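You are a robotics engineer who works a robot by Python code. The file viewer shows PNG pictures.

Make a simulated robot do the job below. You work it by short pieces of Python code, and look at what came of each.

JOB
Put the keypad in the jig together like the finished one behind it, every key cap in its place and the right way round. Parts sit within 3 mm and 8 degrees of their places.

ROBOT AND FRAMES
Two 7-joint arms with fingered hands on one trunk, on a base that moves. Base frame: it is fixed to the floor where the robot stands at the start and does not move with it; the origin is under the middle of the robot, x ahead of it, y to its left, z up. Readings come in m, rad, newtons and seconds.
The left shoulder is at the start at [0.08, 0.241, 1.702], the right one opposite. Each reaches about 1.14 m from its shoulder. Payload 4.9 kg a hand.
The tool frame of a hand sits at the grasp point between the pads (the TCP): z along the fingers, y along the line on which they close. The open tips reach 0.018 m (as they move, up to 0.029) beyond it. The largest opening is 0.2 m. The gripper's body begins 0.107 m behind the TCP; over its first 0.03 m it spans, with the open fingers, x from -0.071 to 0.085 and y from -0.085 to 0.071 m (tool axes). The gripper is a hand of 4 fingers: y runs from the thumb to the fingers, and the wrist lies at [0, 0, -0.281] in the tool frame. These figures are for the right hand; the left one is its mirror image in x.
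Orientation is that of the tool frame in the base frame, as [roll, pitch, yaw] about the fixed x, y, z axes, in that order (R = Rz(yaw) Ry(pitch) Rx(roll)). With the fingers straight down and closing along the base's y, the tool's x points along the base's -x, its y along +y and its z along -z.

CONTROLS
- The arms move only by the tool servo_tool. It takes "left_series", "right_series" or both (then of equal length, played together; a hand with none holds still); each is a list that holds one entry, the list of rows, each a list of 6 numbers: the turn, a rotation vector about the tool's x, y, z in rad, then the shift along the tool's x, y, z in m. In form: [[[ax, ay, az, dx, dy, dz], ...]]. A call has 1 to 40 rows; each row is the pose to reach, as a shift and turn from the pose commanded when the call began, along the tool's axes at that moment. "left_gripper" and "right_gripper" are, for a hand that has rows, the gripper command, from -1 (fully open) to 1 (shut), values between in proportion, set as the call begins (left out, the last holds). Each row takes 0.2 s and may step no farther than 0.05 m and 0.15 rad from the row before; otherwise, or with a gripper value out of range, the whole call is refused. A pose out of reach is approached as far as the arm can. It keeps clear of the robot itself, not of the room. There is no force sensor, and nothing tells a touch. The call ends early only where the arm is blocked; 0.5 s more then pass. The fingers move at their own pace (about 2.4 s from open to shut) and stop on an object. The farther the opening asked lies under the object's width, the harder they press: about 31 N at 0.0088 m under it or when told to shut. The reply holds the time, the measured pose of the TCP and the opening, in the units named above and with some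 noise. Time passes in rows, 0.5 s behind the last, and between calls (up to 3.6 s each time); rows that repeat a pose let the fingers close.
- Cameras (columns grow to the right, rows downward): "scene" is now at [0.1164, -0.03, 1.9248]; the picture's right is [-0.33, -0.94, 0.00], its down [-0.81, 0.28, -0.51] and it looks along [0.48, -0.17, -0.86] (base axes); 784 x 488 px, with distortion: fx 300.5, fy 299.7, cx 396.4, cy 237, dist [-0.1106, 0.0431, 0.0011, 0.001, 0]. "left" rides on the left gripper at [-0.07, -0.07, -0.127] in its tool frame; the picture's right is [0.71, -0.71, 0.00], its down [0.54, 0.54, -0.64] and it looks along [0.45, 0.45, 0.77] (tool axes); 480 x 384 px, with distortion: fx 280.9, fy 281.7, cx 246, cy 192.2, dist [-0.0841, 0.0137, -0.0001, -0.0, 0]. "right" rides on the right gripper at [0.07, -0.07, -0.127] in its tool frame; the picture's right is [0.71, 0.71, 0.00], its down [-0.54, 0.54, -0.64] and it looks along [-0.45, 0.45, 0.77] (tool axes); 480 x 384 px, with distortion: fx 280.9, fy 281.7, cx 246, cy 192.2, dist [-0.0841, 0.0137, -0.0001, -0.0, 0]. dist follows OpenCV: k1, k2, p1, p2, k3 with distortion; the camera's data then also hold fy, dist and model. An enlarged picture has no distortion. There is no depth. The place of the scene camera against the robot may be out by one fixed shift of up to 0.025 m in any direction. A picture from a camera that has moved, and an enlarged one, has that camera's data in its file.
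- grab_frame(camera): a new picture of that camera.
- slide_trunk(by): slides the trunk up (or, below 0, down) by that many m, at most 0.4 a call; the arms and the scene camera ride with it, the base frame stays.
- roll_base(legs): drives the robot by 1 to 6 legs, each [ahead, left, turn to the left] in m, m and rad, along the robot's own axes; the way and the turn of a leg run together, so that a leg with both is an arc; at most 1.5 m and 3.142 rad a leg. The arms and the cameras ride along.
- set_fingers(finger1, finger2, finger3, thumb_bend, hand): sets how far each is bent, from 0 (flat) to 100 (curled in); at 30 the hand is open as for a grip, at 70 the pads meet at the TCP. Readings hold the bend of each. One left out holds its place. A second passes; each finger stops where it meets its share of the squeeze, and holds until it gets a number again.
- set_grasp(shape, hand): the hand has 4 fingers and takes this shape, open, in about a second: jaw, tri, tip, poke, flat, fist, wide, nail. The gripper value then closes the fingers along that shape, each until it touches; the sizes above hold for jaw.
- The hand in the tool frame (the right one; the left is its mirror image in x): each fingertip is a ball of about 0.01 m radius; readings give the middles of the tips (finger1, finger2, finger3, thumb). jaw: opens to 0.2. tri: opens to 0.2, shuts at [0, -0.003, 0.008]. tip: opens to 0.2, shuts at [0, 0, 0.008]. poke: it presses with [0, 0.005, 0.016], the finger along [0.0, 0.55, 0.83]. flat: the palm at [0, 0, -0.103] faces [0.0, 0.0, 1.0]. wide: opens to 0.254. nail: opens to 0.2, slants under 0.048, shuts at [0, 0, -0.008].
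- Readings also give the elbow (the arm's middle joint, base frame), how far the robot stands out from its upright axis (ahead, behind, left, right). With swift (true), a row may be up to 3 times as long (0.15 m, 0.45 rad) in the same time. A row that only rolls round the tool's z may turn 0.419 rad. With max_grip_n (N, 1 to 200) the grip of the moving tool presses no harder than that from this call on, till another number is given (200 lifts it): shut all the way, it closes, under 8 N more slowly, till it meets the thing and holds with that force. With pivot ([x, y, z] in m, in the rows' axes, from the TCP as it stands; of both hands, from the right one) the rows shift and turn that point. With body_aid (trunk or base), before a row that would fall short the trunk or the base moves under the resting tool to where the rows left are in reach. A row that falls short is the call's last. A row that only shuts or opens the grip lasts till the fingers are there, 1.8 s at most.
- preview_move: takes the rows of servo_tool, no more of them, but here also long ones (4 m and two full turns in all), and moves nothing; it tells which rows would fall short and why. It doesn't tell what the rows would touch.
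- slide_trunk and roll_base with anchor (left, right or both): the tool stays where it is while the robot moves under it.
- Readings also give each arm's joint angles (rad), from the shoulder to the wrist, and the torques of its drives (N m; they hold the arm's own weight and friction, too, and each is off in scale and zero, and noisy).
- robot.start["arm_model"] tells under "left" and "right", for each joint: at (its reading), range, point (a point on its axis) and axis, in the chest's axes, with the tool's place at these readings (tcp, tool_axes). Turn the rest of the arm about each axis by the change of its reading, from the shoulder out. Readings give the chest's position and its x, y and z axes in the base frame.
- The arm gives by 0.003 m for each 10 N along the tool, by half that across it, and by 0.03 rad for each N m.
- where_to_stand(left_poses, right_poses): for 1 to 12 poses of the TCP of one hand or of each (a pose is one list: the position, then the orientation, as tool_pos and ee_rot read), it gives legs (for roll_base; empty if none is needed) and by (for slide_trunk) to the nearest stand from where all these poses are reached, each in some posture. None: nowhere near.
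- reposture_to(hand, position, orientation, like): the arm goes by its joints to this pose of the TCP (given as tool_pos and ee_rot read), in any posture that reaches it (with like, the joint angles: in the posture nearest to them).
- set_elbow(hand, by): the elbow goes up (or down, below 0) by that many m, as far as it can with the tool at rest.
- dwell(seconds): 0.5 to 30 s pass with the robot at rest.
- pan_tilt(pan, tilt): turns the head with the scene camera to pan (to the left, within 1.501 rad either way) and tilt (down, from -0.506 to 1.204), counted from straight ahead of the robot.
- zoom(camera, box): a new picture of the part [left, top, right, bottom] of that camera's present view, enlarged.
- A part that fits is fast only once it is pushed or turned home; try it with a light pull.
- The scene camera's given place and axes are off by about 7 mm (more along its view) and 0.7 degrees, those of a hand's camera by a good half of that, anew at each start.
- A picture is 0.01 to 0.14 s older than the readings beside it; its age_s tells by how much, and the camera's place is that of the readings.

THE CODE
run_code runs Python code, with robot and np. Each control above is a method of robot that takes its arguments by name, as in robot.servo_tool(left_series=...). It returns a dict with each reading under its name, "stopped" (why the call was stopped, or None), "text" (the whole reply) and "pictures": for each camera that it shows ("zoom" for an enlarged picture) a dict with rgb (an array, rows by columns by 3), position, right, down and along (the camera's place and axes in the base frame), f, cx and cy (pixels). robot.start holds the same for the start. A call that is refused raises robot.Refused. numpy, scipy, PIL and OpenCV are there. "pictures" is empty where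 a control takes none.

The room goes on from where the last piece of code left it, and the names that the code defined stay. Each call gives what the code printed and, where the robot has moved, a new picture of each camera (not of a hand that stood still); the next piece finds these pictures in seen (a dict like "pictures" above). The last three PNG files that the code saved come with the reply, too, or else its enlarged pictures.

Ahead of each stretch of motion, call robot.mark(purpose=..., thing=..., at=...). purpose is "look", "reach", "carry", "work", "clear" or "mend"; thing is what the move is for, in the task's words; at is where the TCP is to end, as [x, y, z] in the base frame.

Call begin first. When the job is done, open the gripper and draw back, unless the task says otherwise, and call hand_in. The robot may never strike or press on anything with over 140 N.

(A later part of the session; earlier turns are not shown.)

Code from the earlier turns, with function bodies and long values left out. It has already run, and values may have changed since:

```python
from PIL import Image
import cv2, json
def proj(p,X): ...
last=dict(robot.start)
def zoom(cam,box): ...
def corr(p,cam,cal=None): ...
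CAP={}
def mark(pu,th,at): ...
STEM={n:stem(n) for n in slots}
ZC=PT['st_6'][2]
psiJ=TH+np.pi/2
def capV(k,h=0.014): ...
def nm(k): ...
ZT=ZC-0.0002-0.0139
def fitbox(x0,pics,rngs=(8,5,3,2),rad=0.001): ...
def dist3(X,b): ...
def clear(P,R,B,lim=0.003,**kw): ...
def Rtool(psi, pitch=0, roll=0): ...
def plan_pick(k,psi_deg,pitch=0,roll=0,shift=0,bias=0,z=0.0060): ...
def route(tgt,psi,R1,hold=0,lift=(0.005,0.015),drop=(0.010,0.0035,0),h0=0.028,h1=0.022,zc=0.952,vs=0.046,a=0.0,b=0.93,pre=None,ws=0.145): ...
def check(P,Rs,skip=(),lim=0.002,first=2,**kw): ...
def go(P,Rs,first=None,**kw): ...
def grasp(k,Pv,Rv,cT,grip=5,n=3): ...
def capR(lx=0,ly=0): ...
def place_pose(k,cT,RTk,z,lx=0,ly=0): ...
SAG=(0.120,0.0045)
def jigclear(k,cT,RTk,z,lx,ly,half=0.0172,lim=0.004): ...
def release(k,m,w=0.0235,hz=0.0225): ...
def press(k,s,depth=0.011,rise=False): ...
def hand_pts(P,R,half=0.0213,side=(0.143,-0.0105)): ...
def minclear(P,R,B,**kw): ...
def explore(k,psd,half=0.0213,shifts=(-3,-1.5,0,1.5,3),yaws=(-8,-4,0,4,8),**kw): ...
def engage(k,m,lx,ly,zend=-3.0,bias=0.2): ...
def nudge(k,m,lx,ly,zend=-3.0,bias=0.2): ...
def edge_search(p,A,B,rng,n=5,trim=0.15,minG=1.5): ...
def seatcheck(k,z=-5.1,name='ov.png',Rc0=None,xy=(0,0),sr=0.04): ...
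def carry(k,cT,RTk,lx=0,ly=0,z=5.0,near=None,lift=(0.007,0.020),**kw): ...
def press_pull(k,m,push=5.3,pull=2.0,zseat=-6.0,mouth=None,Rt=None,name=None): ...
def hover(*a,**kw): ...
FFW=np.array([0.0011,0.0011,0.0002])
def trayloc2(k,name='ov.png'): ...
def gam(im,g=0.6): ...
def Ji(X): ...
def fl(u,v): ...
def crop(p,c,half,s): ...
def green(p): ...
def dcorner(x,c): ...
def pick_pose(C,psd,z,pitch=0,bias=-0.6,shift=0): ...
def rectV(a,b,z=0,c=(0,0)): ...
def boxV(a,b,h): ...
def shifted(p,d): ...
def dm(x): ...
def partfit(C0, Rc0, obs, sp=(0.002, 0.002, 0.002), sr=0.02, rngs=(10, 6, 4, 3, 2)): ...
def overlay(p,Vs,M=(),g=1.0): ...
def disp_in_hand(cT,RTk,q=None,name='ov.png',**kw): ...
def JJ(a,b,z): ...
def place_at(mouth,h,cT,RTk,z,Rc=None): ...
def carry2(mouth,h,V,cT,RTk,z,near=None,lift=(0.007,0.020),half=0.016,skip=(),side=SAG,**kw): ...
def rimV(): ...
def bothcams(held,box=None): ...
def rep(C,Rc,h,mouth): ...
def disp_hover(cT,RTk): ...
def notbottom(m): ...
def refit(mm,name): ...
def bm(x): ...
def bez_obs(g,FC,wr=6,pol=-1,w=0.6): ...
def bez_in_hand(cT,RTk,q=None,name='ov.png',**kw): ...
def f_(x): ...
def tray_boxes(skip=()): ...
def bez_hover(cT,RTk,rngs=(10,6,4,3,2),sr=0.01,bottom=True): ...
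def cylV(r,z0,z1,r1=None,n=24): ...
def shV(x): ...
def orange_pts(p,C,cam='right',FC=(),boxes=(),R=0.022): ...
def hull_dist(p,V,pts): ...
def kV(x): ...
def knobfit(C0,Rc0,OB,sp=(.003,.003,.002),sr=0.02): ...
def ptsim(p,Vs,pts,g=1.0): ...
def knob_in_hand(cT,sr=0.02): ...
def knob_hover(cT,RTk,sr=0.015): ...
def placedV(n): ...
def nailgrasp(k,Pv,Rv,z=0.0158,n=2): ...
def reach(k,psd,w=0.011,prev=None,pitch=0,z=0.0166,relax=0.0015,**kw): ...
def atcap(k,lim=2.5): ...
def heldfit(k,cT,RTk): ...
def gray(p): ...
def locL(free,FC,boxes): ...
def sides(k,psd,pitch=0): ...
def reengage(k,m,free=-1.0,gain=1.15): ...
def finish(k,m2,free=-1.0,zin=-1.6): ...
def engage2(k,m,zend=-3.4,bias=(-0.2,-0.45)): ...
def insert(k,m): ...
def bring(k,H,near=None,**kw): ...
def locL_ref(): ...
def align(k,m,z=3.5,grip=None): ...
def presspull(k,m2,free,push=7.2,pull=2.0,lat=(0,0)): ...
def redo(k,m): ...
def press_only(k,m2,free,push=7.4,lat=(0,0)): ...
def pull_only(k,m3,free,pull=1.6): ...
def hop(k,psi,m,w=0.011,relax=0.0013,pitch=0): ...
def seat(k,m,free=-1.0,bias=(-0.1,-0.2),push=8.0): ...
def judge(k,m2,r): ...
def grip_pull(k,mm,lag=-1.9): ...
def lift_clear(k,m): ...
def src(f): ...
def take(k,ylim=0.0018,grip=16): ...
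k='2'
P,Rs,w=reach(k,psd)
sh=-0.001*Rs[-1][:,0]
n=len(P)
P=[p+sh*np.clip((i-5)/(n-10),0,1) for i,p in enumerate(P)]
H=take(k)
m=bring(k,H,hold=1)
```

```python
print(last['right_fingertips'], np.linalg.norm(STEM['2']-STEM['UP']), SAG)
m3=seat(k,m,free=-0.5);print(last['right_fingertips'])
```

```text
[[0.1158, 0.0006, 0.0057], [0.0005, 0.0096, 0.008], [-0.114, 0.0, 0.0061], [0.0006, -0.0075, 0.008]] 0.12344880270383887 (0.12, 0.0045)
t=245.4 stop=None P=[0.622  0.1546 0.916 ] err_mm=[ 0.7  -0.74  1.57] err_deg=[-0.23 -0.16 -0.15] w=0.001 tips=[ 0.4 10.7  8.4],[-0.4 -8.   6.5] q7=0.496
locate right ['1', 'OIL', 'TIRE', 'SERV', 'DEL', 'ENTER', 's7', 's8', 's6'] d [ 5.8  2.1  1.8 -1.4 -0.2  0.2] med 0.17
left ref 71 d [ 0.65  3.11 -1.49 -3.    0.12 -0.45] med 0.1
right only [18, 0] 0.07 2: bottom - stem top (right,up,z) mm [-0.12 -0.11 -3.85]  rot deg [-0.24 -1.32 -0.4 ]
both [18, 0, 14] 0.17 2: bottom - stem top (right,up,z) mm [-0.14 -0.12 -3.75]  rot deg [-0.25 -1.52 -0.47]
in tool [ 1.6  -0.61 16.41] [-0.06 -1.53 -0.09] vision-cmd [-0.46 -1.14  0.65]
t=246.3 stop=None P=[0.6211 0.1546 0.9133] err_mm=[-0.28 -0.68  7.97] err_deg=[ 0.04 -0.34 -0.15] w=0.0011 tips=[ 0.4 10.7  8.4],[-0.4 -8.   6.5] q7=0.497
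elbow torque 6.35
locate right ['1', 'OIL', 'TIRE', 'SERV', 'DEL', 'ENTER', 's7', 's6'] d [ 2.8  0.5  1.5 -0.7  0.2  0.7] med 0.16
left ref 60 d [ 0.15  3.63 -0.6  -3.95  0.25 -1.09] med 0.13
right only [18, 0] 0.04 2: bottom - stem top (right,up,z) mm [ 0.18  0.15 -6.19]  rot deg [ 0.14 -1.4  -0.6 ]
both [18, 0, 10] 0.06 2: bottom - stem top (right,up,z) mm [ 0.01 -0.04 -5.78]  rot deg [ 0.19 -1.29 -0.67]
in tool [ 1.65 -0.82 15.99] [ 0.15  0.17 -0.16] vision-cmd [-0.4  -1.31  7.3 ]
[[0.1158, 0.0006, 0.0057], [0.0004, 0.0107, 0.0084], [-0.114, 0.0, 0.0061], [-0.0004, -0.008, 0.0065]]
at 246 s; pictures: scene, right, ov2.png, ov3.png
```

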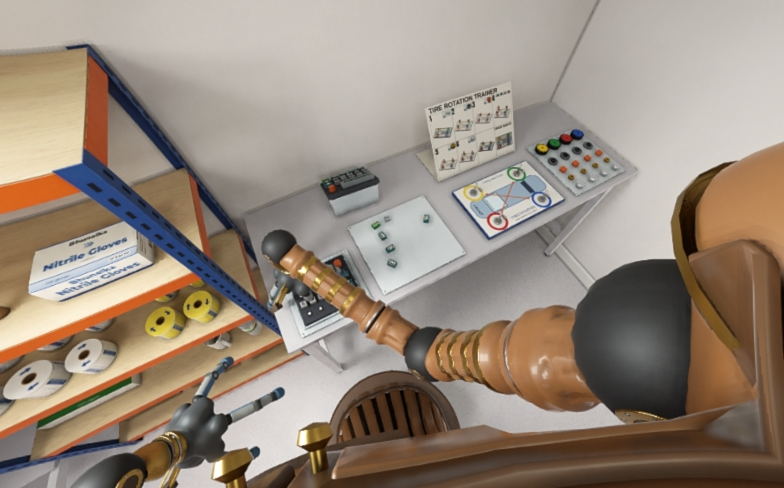

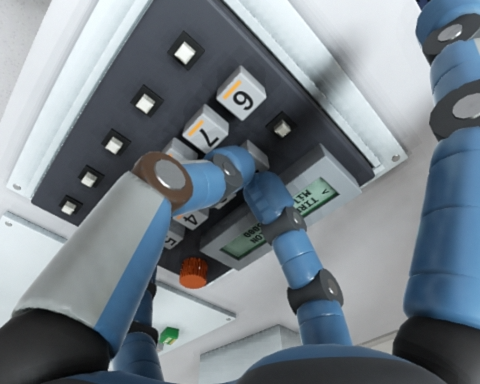

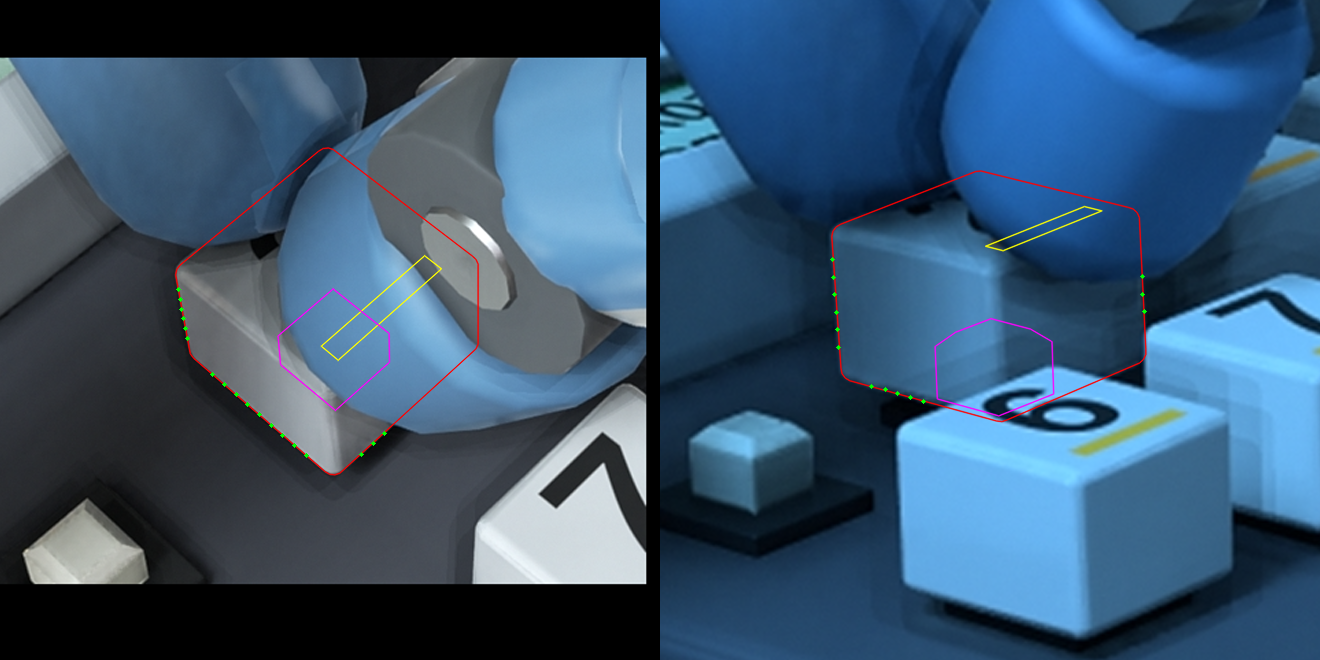

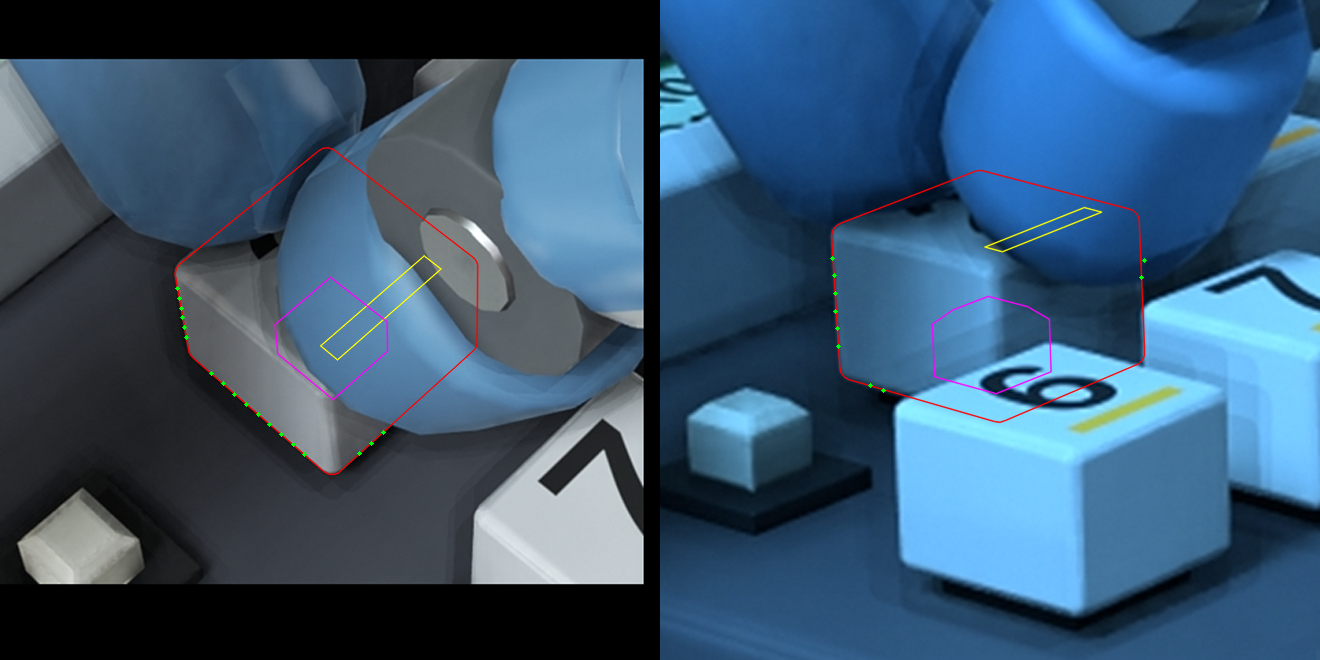

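```python
m=pull_only(k,m3,-0.5,pull=1.2)
```

```text
t=247.0 stop=None P=[0.6214 0.1545 0.9133] err_mm=[-0.06 -0.86 -1.01] err_deg=[-0.21 -0.12 -0.23] w=0.001 tips=[-0.1  9.9  8.3],[-0.4 -8.   6.5] q7=0.497
locate right ['1', 'OIL', 'TIRE', 'SERV', 'DEL', 'ENTER', 's7', 's6'] d [ 3.1  4.7  2.4 -1.3  0.1  0.5] med 0.17
left ref 71 d [ 0.96  2.93 -2.2  -2.42  0.11 -0.4 ] med 0.12
right only [18, 0] 0.05 2: bottom - stem top (right,up,z) mm [-0.04 -0.12 -5.69]  rot deg [ 0.12 -1.17 -0.72]
both [18, 0, 10] 0.17 2: bottom - stem top (right,up,z) mm [ 0.01 -0.03 -5.82]  rot deg [ 0.16 -1.17 -0.71]
in tool [ 1.65 -0.78 16.14] [ 0.1   0.17 -0.07] vision-cmd [-0.38 -1.33 -1.59]
elbow torque 14.32 lag -1.59
2 HOME, holds
at 247 s; pictures: scene, ov3.png
```

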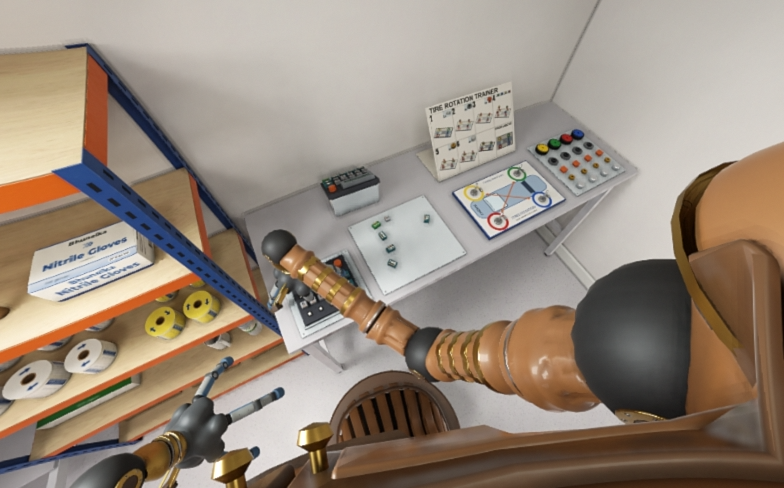

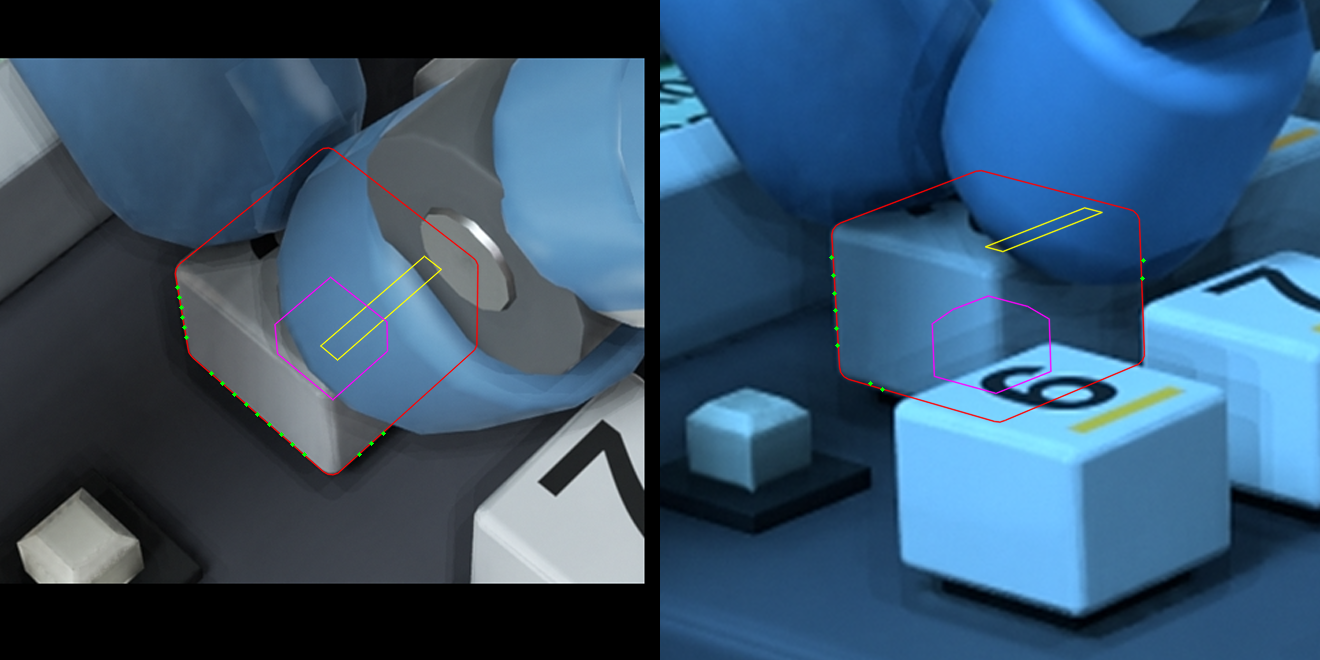

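```python
k='1';psd=8;print(sides(k,psd))
P,Rs,w=reach(k,psd)
mark('reach',nm(k),P[-1]);r=go(P,Rs,w=w);H=take(k)
```

```text
[]
17 rows; near: {}
every row is in reach
t=250.7 stop=None P=[ 0.8321 -0.1738  0.8863] err_mm=[ 0.18 -1.41 -2.07] err_deg=[ 0.26 -0.14 -0.09] w=0.0121 tips=[ 0.  16.6  8.4],[  0.4 -16.9   8.2] q7=-0.194
seen ['SERV', 'ENTER'] off [] rms 0.36 vision-cmd [-0.28 -1.61 -0.02]
[31, 18] 0.45 cap vs map [-0.03  0.07  0.  ] [-0.   0.1 -0.1] in tool [ 0.62 -1.42 16.28]
t=251.8 stop=None P=[ 0.8316 -0.1743  0.8887] err_mm=[-0.28 -1.87  0.66] err_deg=[ 0.22 -0.36 -0.14] w=0.0001 tips=[0.  8.8 8. ],[ 0.4 -9.1  7.8] q7=-0.194
[[0.138, -0.0007, -0.0067], [0.0, 0.0088, 0.008], [-0.1372, -0.0004, -0.0074], [0.0004, -0.0091, 0.0078]]
[18, 9] 0.24 held [ 0.78 -1.9  16.34] [ 0.3 -0.2  0.1]
at 252 s; pictures: scene, right, ov2.png, ov.png, ov3.png
```

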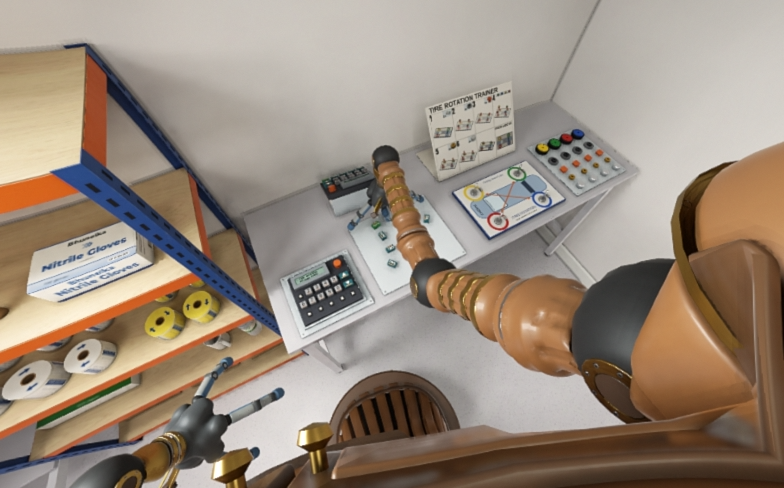

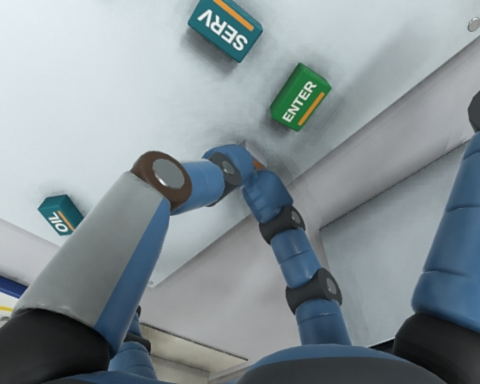

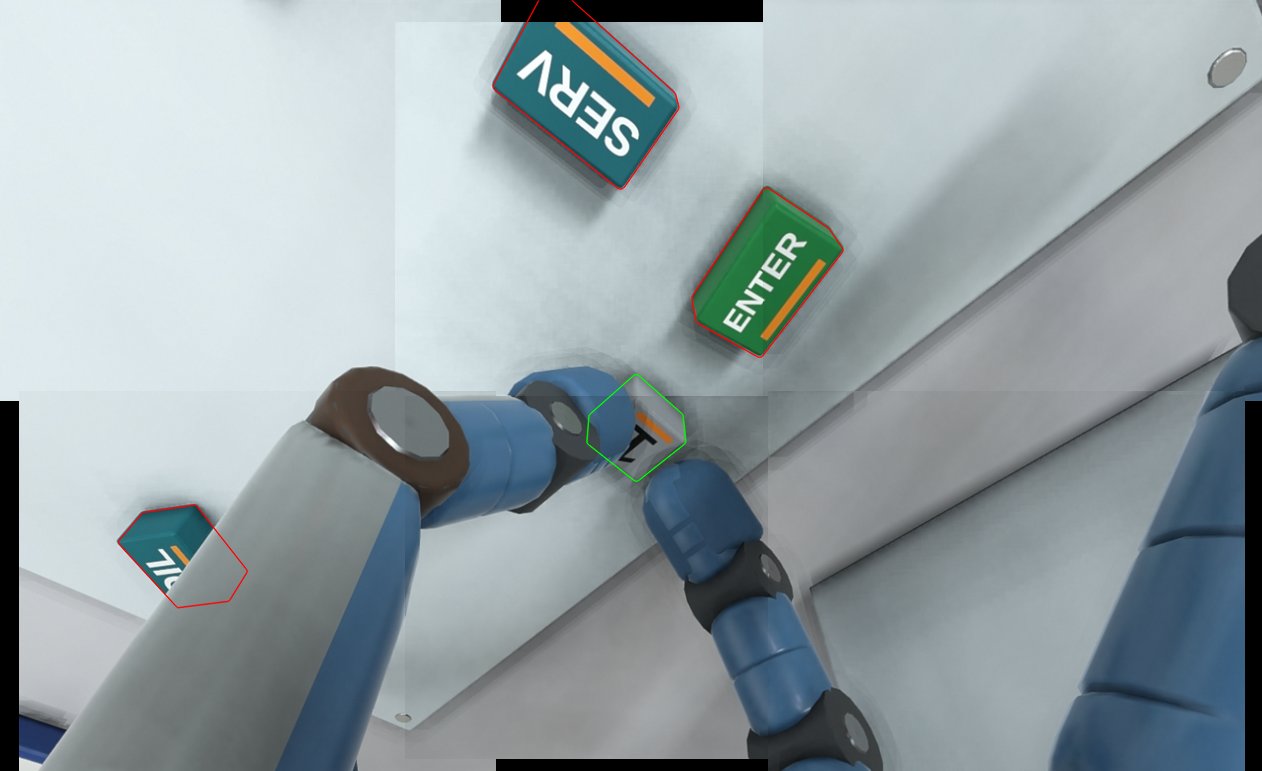

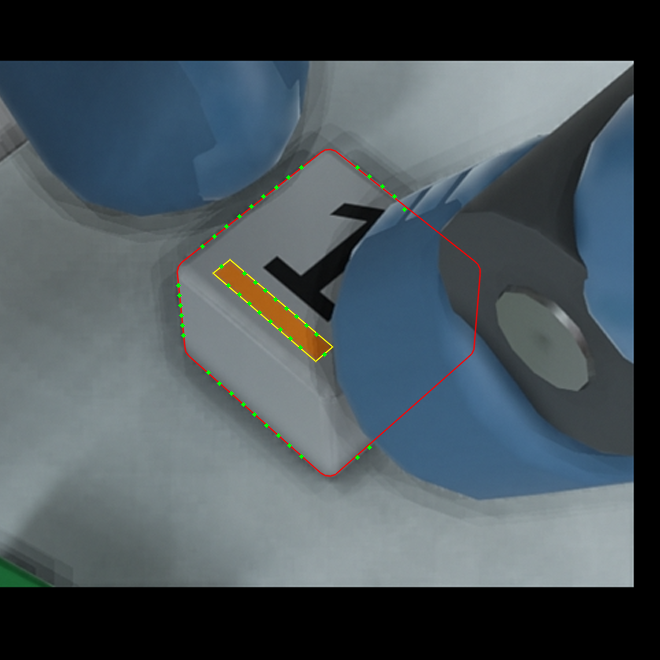

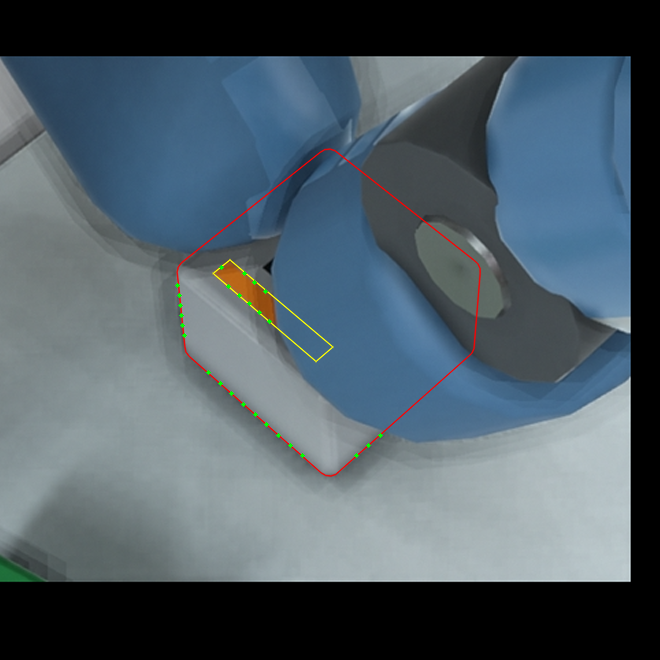

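```python
m=bring(k,H,near=psiJ+np.pi/2,hold=1)
```

```text
18 rows; near: {}
every row is in reach
cap clearance (np.float64(0.022344497373356562), 'ENTER')
t=255.7 stop=None P=[0.6149 0.1863 0.9242] err_mm=[-1.16  0.6   0.48] err_deg=[-0.02  0.2   0.04] w=0.0001 tips=[-0.3  8.6  8.6],[ 0.4 -9.1  7.8] q7=-0.99
locate right ['OIL', 'TIRE', 's7', 's9', 's5', 's4', 's3', 's8', 's6', 's2'] d [-0.4 -0.7  0.7 -0.6 -0.4 -1.1] med 0.25
left ref 67 d [ 0.04  1.64 -0.49 -1.88  0.15  0.05] med 0.12
right only [18, 8] 0.18 1: bottom - stem top (right,up,z) mm [ 1.61 -1.3   6.05]  rot deg [-0.08 -0.77  0.26]
both [18, 9, 27] 0.42 1: bottom - stem top (right,up,z) mm [ 1.34 -1.09  5.67]  rot deg [-0.09 -1.03  0.58]
in tool [ 0.62 -1.9  16.74] [ 0.09 -1.06  0.59] vision-cmd [-1.09 -0.59  1.1 ]
at 256 s; pictures: scene, right, ov.png
```

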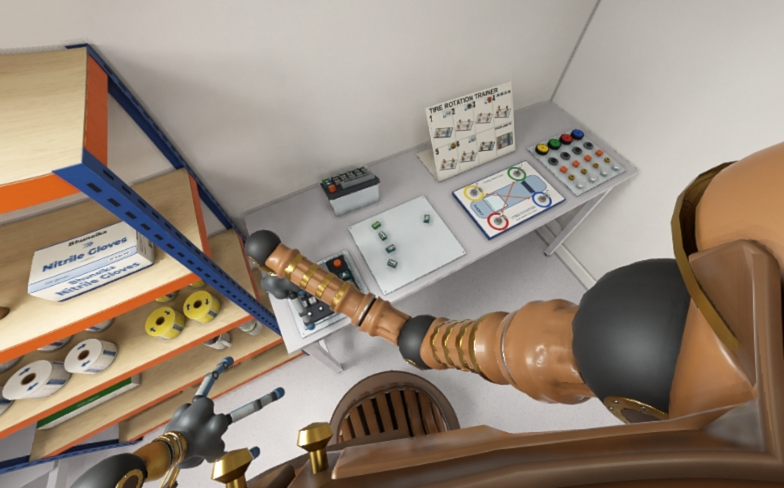

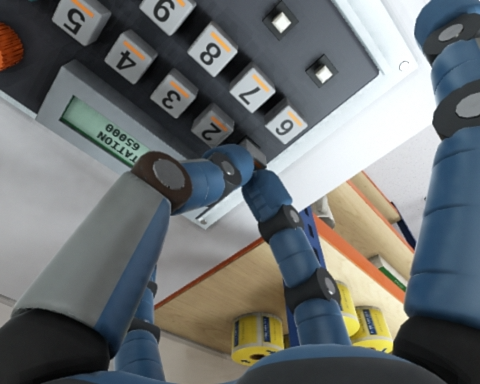

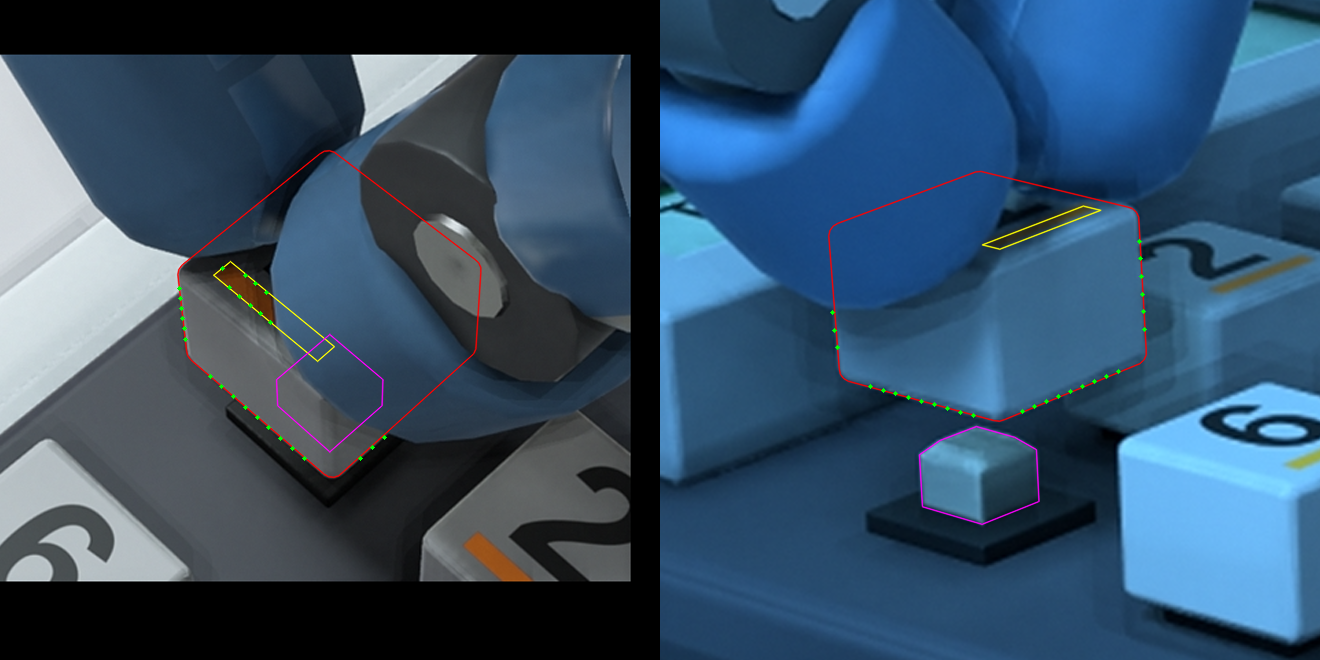

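```python
m3=seat(k,m,free=-0.5);print(last['right_fingertips'])
```

```text
t=256.8 stop=None P=[0.6159 0.1874 0.916 ] err_mm=[-0.85  0.68  1.41] err_deg=[-0.31 -0.23  0.15] w=0.0001 tips=[-0.3  8.6  8.6],[ 0.4 -9.1  7.8] q7=-0.984
locate right ['OIL', 'TIRE', 's7', 's4', 's3', 's8', 's6', 's2'] d [ 0.7 -1.   1.4  0.  -1.   0.1] med 0.29
left ref 64 d [-0.31  1.43 -0.24 -1.81 -0.11 -0.  ] med 0.15
right only [18, 9] 0.29 1: bottom - stem top (right,up,z) mm [-0.24 -0.12 -3.89]  rot deg [ 0.38 -0.53 -0.21]
both [18, 8, 25] 0.49 1: bottom - stem top (right,up,z) mm [-0.47 -0.02 -4.09]  rot deg [0.49 0.42 0.04]
in tool [ 0.64 -2.08 16.87] [ 0.18  0.82 -0.03] vision-cmd [-1.19 -0.03  0.64]
t=257.6 stop=None P=[0.6165 0.187  0.9138] err_mm=[-0.36  0.54  7.99] err_deg=[-0.19 -0.26  0.16] w=0.0001 tips=[0.4 9.3 7.9],[ 0.  -9.8  7.7] q7=-0.984
elbow torque 6.72
locate right ['OIL', 'TIRE', 's7', 's4', 's3', 's8', 's6', 's2'] d [ 0.9 -1.3  0.9  0.6 -0.9 -0.2] med 0.29
left ref 51 d [-0.51  1.6   0.39 -2.73 -0.01 -0.54] med 0.21
right only [18, 9] 0.26 1: bottom - stem top (right,up,z) mm [-0.09 -0.18 -5.93]  rot deg [-0.14  0.2  -0.03]
both [18, 9, 23] 0.41 1: bottom - stem top (right,up,z) mm [-0.11 -0.19 -5.86]  rot deg [-0.06  0.49  0.09]
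in tool [ 0.7  -2.26 16.69] [-0.62 -0.02  0.02] vision-cmd [-1.2   0.03  7.46]
[[0.116, 0.0, 0.0054], [0.0004, 0.0093, 0.0079], [-0.1164, -0.0004, 0.0058], [0.0, -0.0098, 0.0077]]
at 258 s; pictures: scene, right, ov2.png, ov3.png
```

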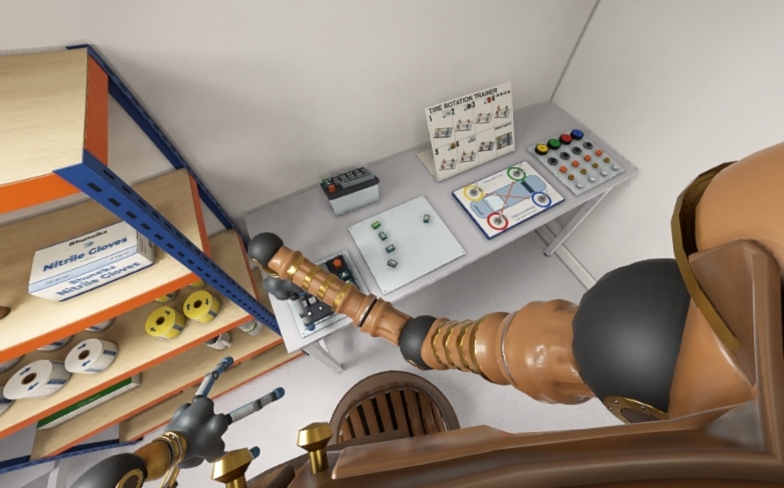

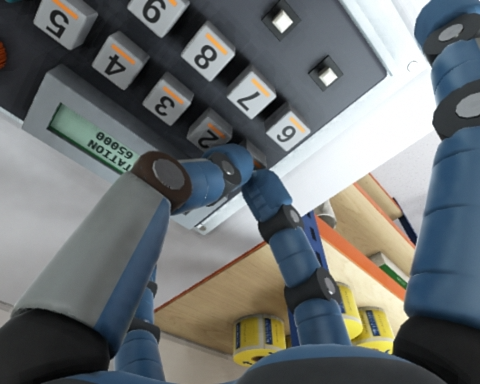

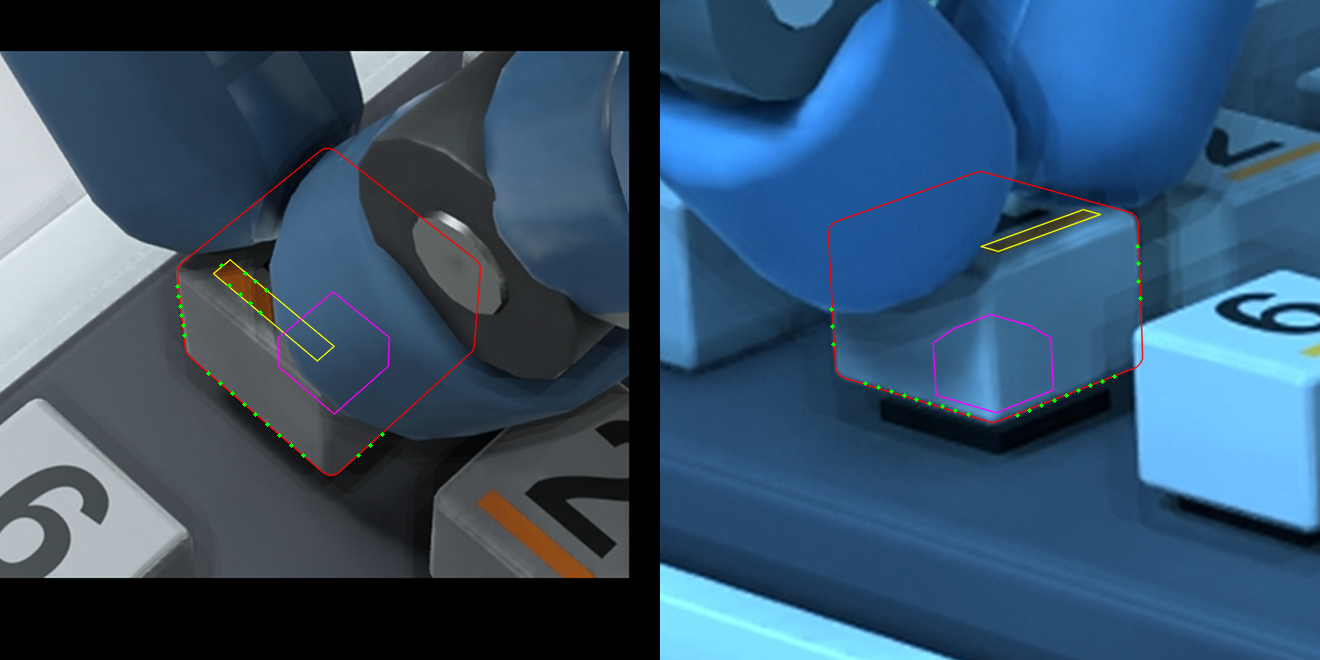

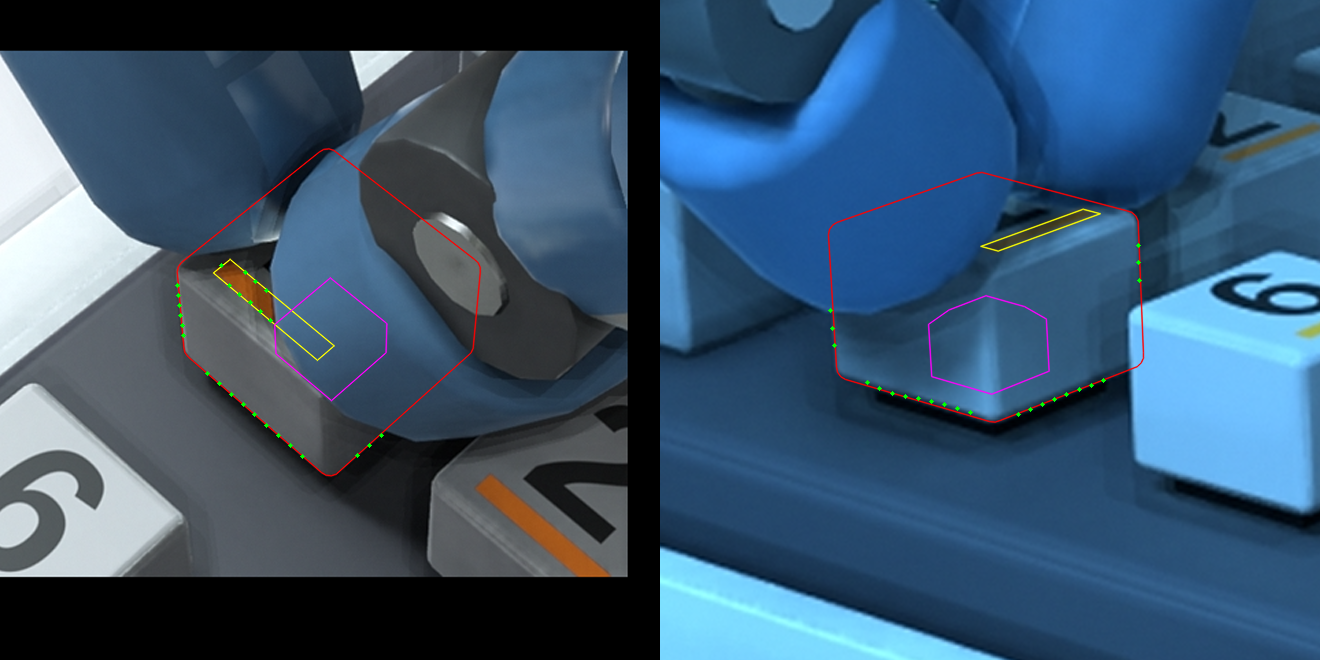

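```python
m=pull_only(k,m3,-0.5,pull=1.2)
```

```text
t=258.3 stop=None P=[0.6161 0.1863 0.9137] err_mm=[-0.71 -0.17 -1.3 ] err_deg=[-0.05 -0.14  0.16] w=0.0001 tips=[0.1 8.8 9.1],[ 0.  -9.8  7.7] q7=-0.986
locate right ['OIL', 'TIRE', 's7', 's5', 's4', 's3', 's8', 's6', 's2'] d [ 1.  -0.7  0.3  0.6 -0.  -0.1] med 0.31
left ref 65 d [ 0.33  1.42 -1.01 -1.73  0.01 -0.08] med 0.12
right only [18, 9] 0.23 1: bottom - stem top (right,up,z) mm [-0.02 -0.28 -5.51]  rot deg [-0.06  0.49 -0.02]
both [18, 8, 24] 0.47 1: bottom - stem top (right,up,z) mm [-0.27 -0.12 -5.85]  rot deg [0.15 1.31 0.13]
in tool [ 0.65 -2.29 17.  ] [ 0.31  0.67 -0.  ] vision-cmd [-1.21 -0.03 -1.37]
elbow torque 14.19 lag -1.37
t=258.7 stop=None P=[0.617  0.1867 0.9154] err_mm=[ 0.17  0.29 -0.28] err_deg=[ 0.09 -0.19  0.11] w=0.0001 tips=[0.1 8.8 9.1],[ 0.  -9.8  7.7] q7=-0.988
locate right ['OIL', 'TIRE', 's7', 's5', 's4', 's3', 's8', 's6', 's2'] d [ 1.4  0.2 -1.5  0.8 -1.8  0.6] med 0.29
left ref 60 d [-0.85  2.47 -2.71 -2.54 -0.57 -0.08] med 0.12
right only [18, 9] 0.2 1: bottom - stem top (right,up,z) mm [ 0.06 -0.29 -5.46]  rot deg [-0.05  0.52  0.03]
both [18, 9, 24] 0.51 1: bottom - stem top (right,up,z) mm [-0.22 -0.1  -5.88]  rot deg [0.1  1.09 0.17]
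in tool [ 0.62 -2.18 17.08] [ 0.18  0.36 -0.02] vision-cmd [-1.21 -0.17 -2.05]
elbow torque 15.41 lag -2.05
1 HOME, holds
at 259 s; pictures: scene, ov3.png
```

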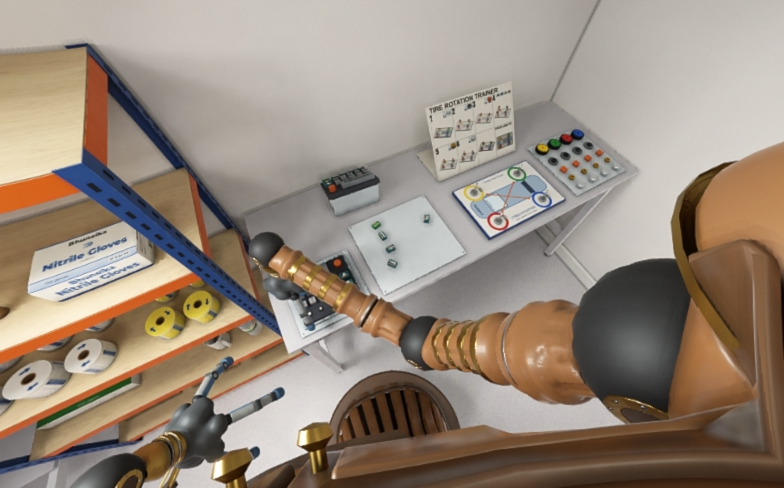

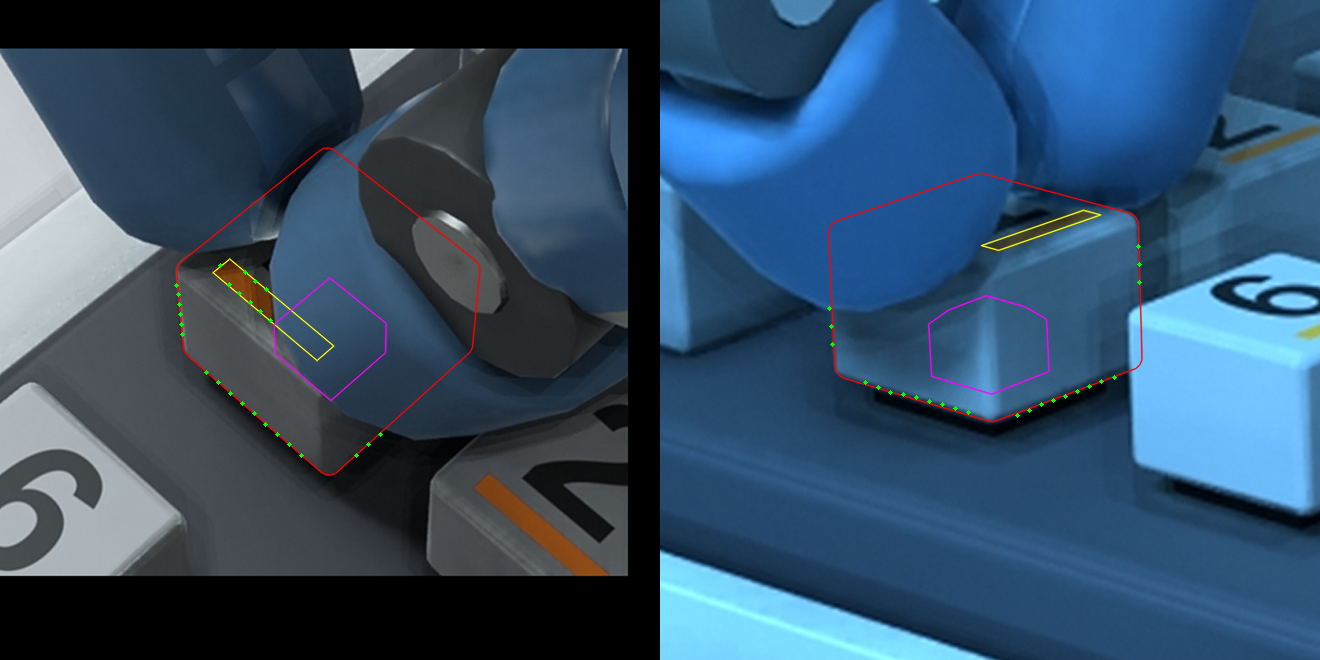

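```python
k='ENTER';psd=np.degrees(CAP[k][2])-90;print(psd,sides(k,psd))
P,Rs,w=reach(k,psd)
```

```text
22.7731053504353 []
17 rows; near: {}
every row is in reach
at 259 s; pictures: scene
```

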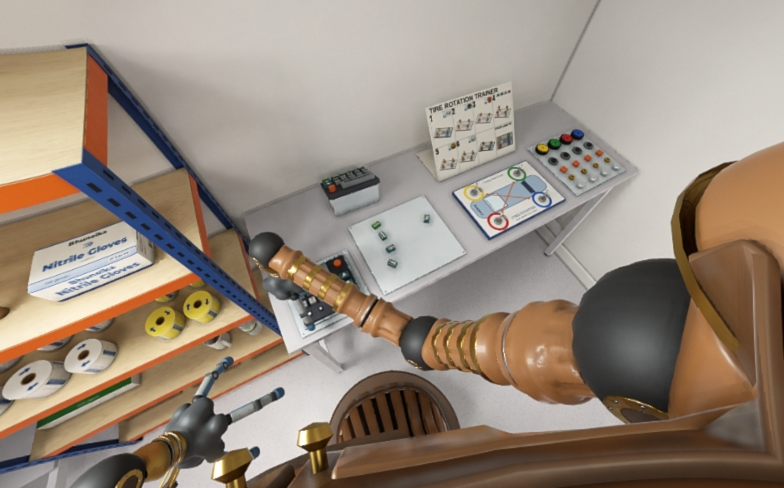

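```python
mark('reach',nm(k),P[-1]);r=go(P,Rs,w=w);H=take(k)
```

```text
t=262.4 stop=None P=[ 0.8149 -0.126   0.8885] err_mm=[-1.23 -1.73  0.07] err_deg=[ 0.28  0.03 -0.14] w=0.0115 tips=[ 0.1 15.2  7.9],[  0.  -16.3   7.3] q7=-0.356
seen ['SERV', 'OIL'] off [] rms 0.08 vision-cmd [-0.74 -0.82  0.56]
[34, 22] 0.31 cap vs map [ 0.27  0.33 -0.  ] [ 1.6 -0.1 -0.1] in tool [ 0.   -0.69 16.86]
t=263.5 stop=None P=[ 0.8167 -0.1245  0.8886] err_mm=[ 0.61 -0.22  1.16] err_deg=[ 0.26 -0.17  0.01] w=0.0007 tips=[0.  8.5 8.2],[  0.3 -10.2   8.6] q7=-0.356
[[0.1394, 0.0002, -0.0079], [0.0, 0.0085, 0.0082], [-0.1341, 0.0011, -0.0027], [0.0003, -0.0102, 0.0086]]
[23, 5] 0.37 held [-0.32 -0.82 17.98] [ 2.5 -0.3 -0.5]
TOO SHALLOW
at 263 s; pictures: scene, right, ov2.png, ov.png, ov3.png
```

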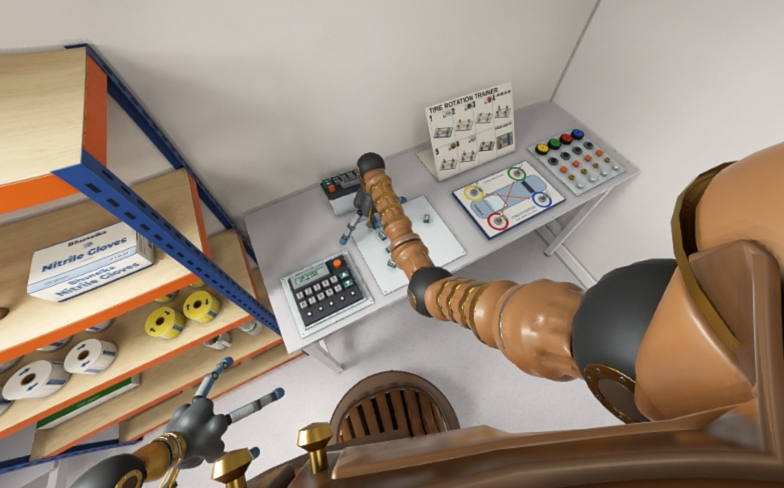

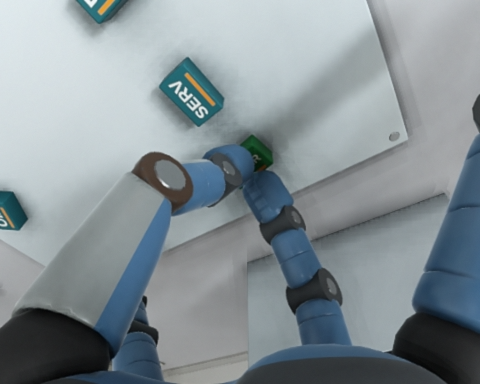

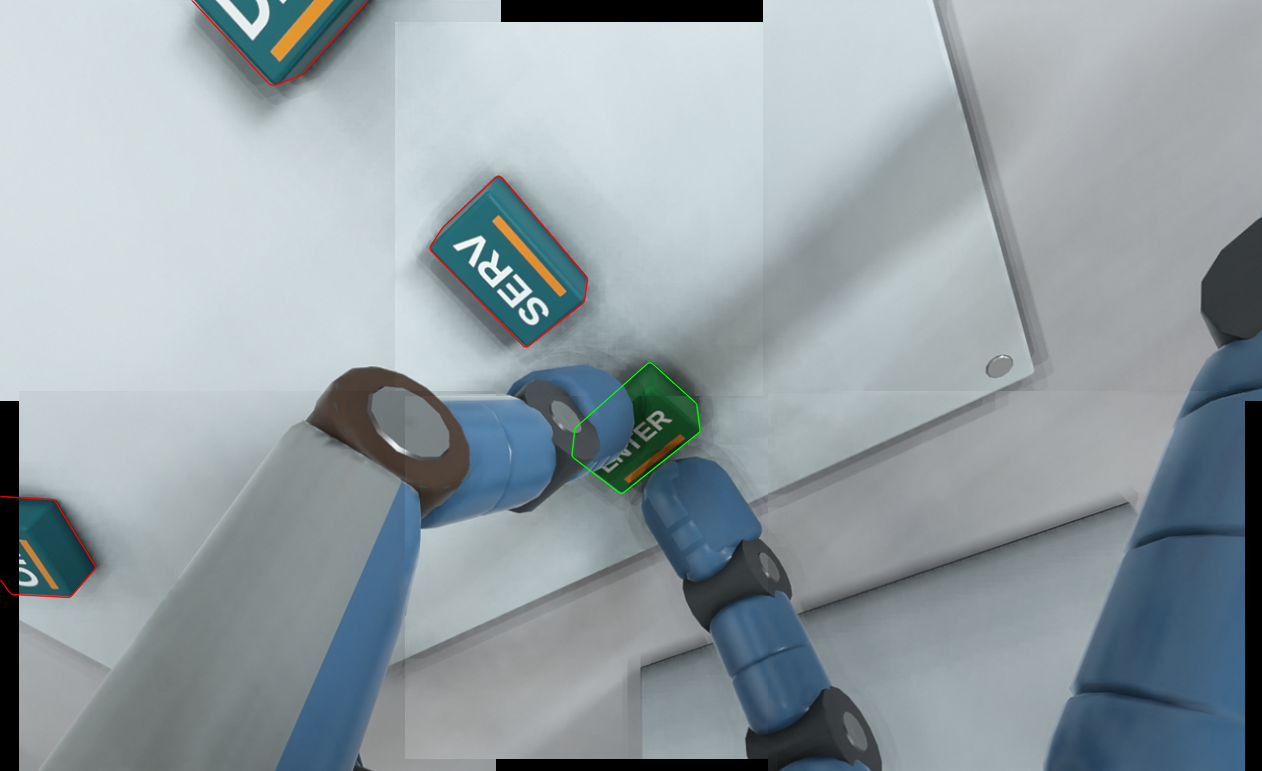

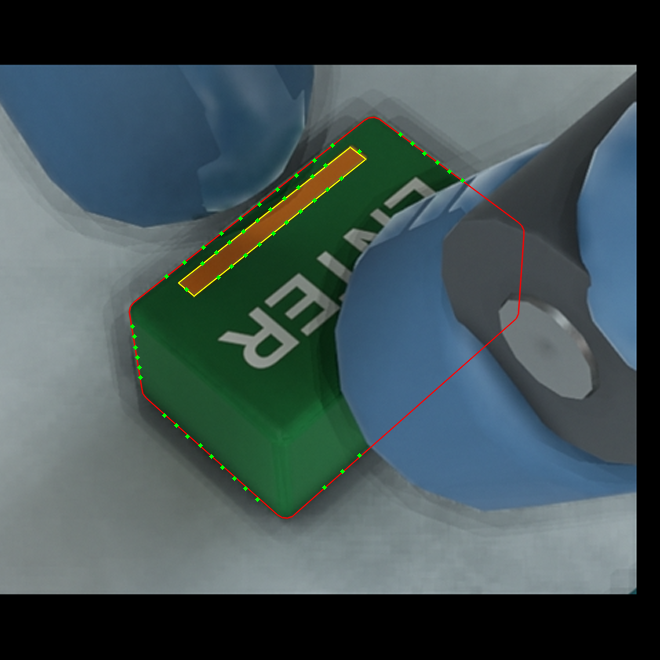

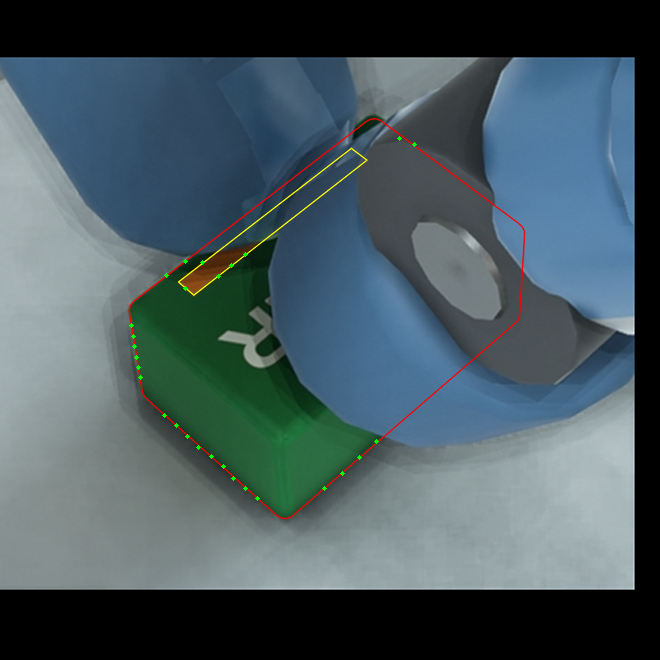

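```python
print(capV('ENTER')*1000);print(capV('2')*1000)
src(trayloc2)
ok,Pv,Rv=atcap(k)
pl=robot.grab_frame(camera='left')['pictures']['left'];u,v=proj(corr(pl,'left'),np.r_[CAP[k][:2],ZC])[0];print(u,v)
g=zoom('left',[u-20,v-16,u+20,v+16]);Image.fromarray(cv2.resize(g['rgb'][::-1,::-1],None,fx=2,fy=2,interpolation=cv2.INTER_CUBIC)).save('ov3.png')
```

```text
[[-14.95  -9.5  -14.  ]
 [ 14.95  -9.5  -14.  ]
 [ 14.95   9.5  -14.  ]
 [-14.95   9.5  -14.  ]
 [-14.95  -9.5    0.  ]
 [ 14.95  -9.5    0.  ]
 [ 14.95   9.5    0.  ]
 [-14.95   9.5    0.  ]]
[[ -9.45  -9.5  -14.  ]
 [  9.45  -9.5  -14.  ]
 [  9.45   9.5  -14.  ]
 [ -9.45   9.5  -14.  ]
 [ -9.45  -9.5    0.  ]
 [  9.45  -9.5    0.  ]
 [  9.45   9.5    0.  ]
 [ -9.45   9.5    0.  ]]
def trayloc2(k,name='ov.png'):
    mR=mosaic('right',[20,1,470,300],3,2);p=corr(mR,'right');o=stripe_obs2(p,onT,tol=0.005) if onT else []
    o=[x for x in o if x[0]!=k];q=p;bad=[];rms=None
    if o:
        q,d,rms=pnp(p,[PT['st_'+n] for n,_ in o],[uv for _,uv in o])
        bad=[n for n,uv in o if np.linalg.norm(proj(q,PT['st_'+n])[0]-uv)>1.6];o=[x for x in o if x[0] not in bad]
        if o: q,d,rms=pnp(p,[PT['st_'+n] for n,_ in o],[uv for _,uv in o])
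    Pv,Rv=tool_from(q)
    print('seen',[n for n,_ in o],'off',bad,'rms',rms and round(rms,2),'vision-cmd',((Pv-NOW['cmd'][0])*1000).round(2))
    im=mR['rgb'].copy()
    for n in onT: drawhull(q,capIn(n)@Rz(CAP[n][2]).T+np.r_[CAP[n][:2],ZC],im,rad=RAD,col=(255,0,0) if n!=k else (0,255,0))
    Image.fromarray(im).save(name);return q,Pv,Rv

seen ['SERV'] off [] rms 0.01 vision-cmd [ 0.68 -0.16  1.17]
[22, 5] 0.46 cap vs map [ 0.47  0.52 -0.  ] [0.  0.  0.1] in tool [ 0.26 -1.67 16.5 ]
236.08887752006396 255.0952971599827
at 263 s; pictures: ov2.png, ov.png, ov3.png
```

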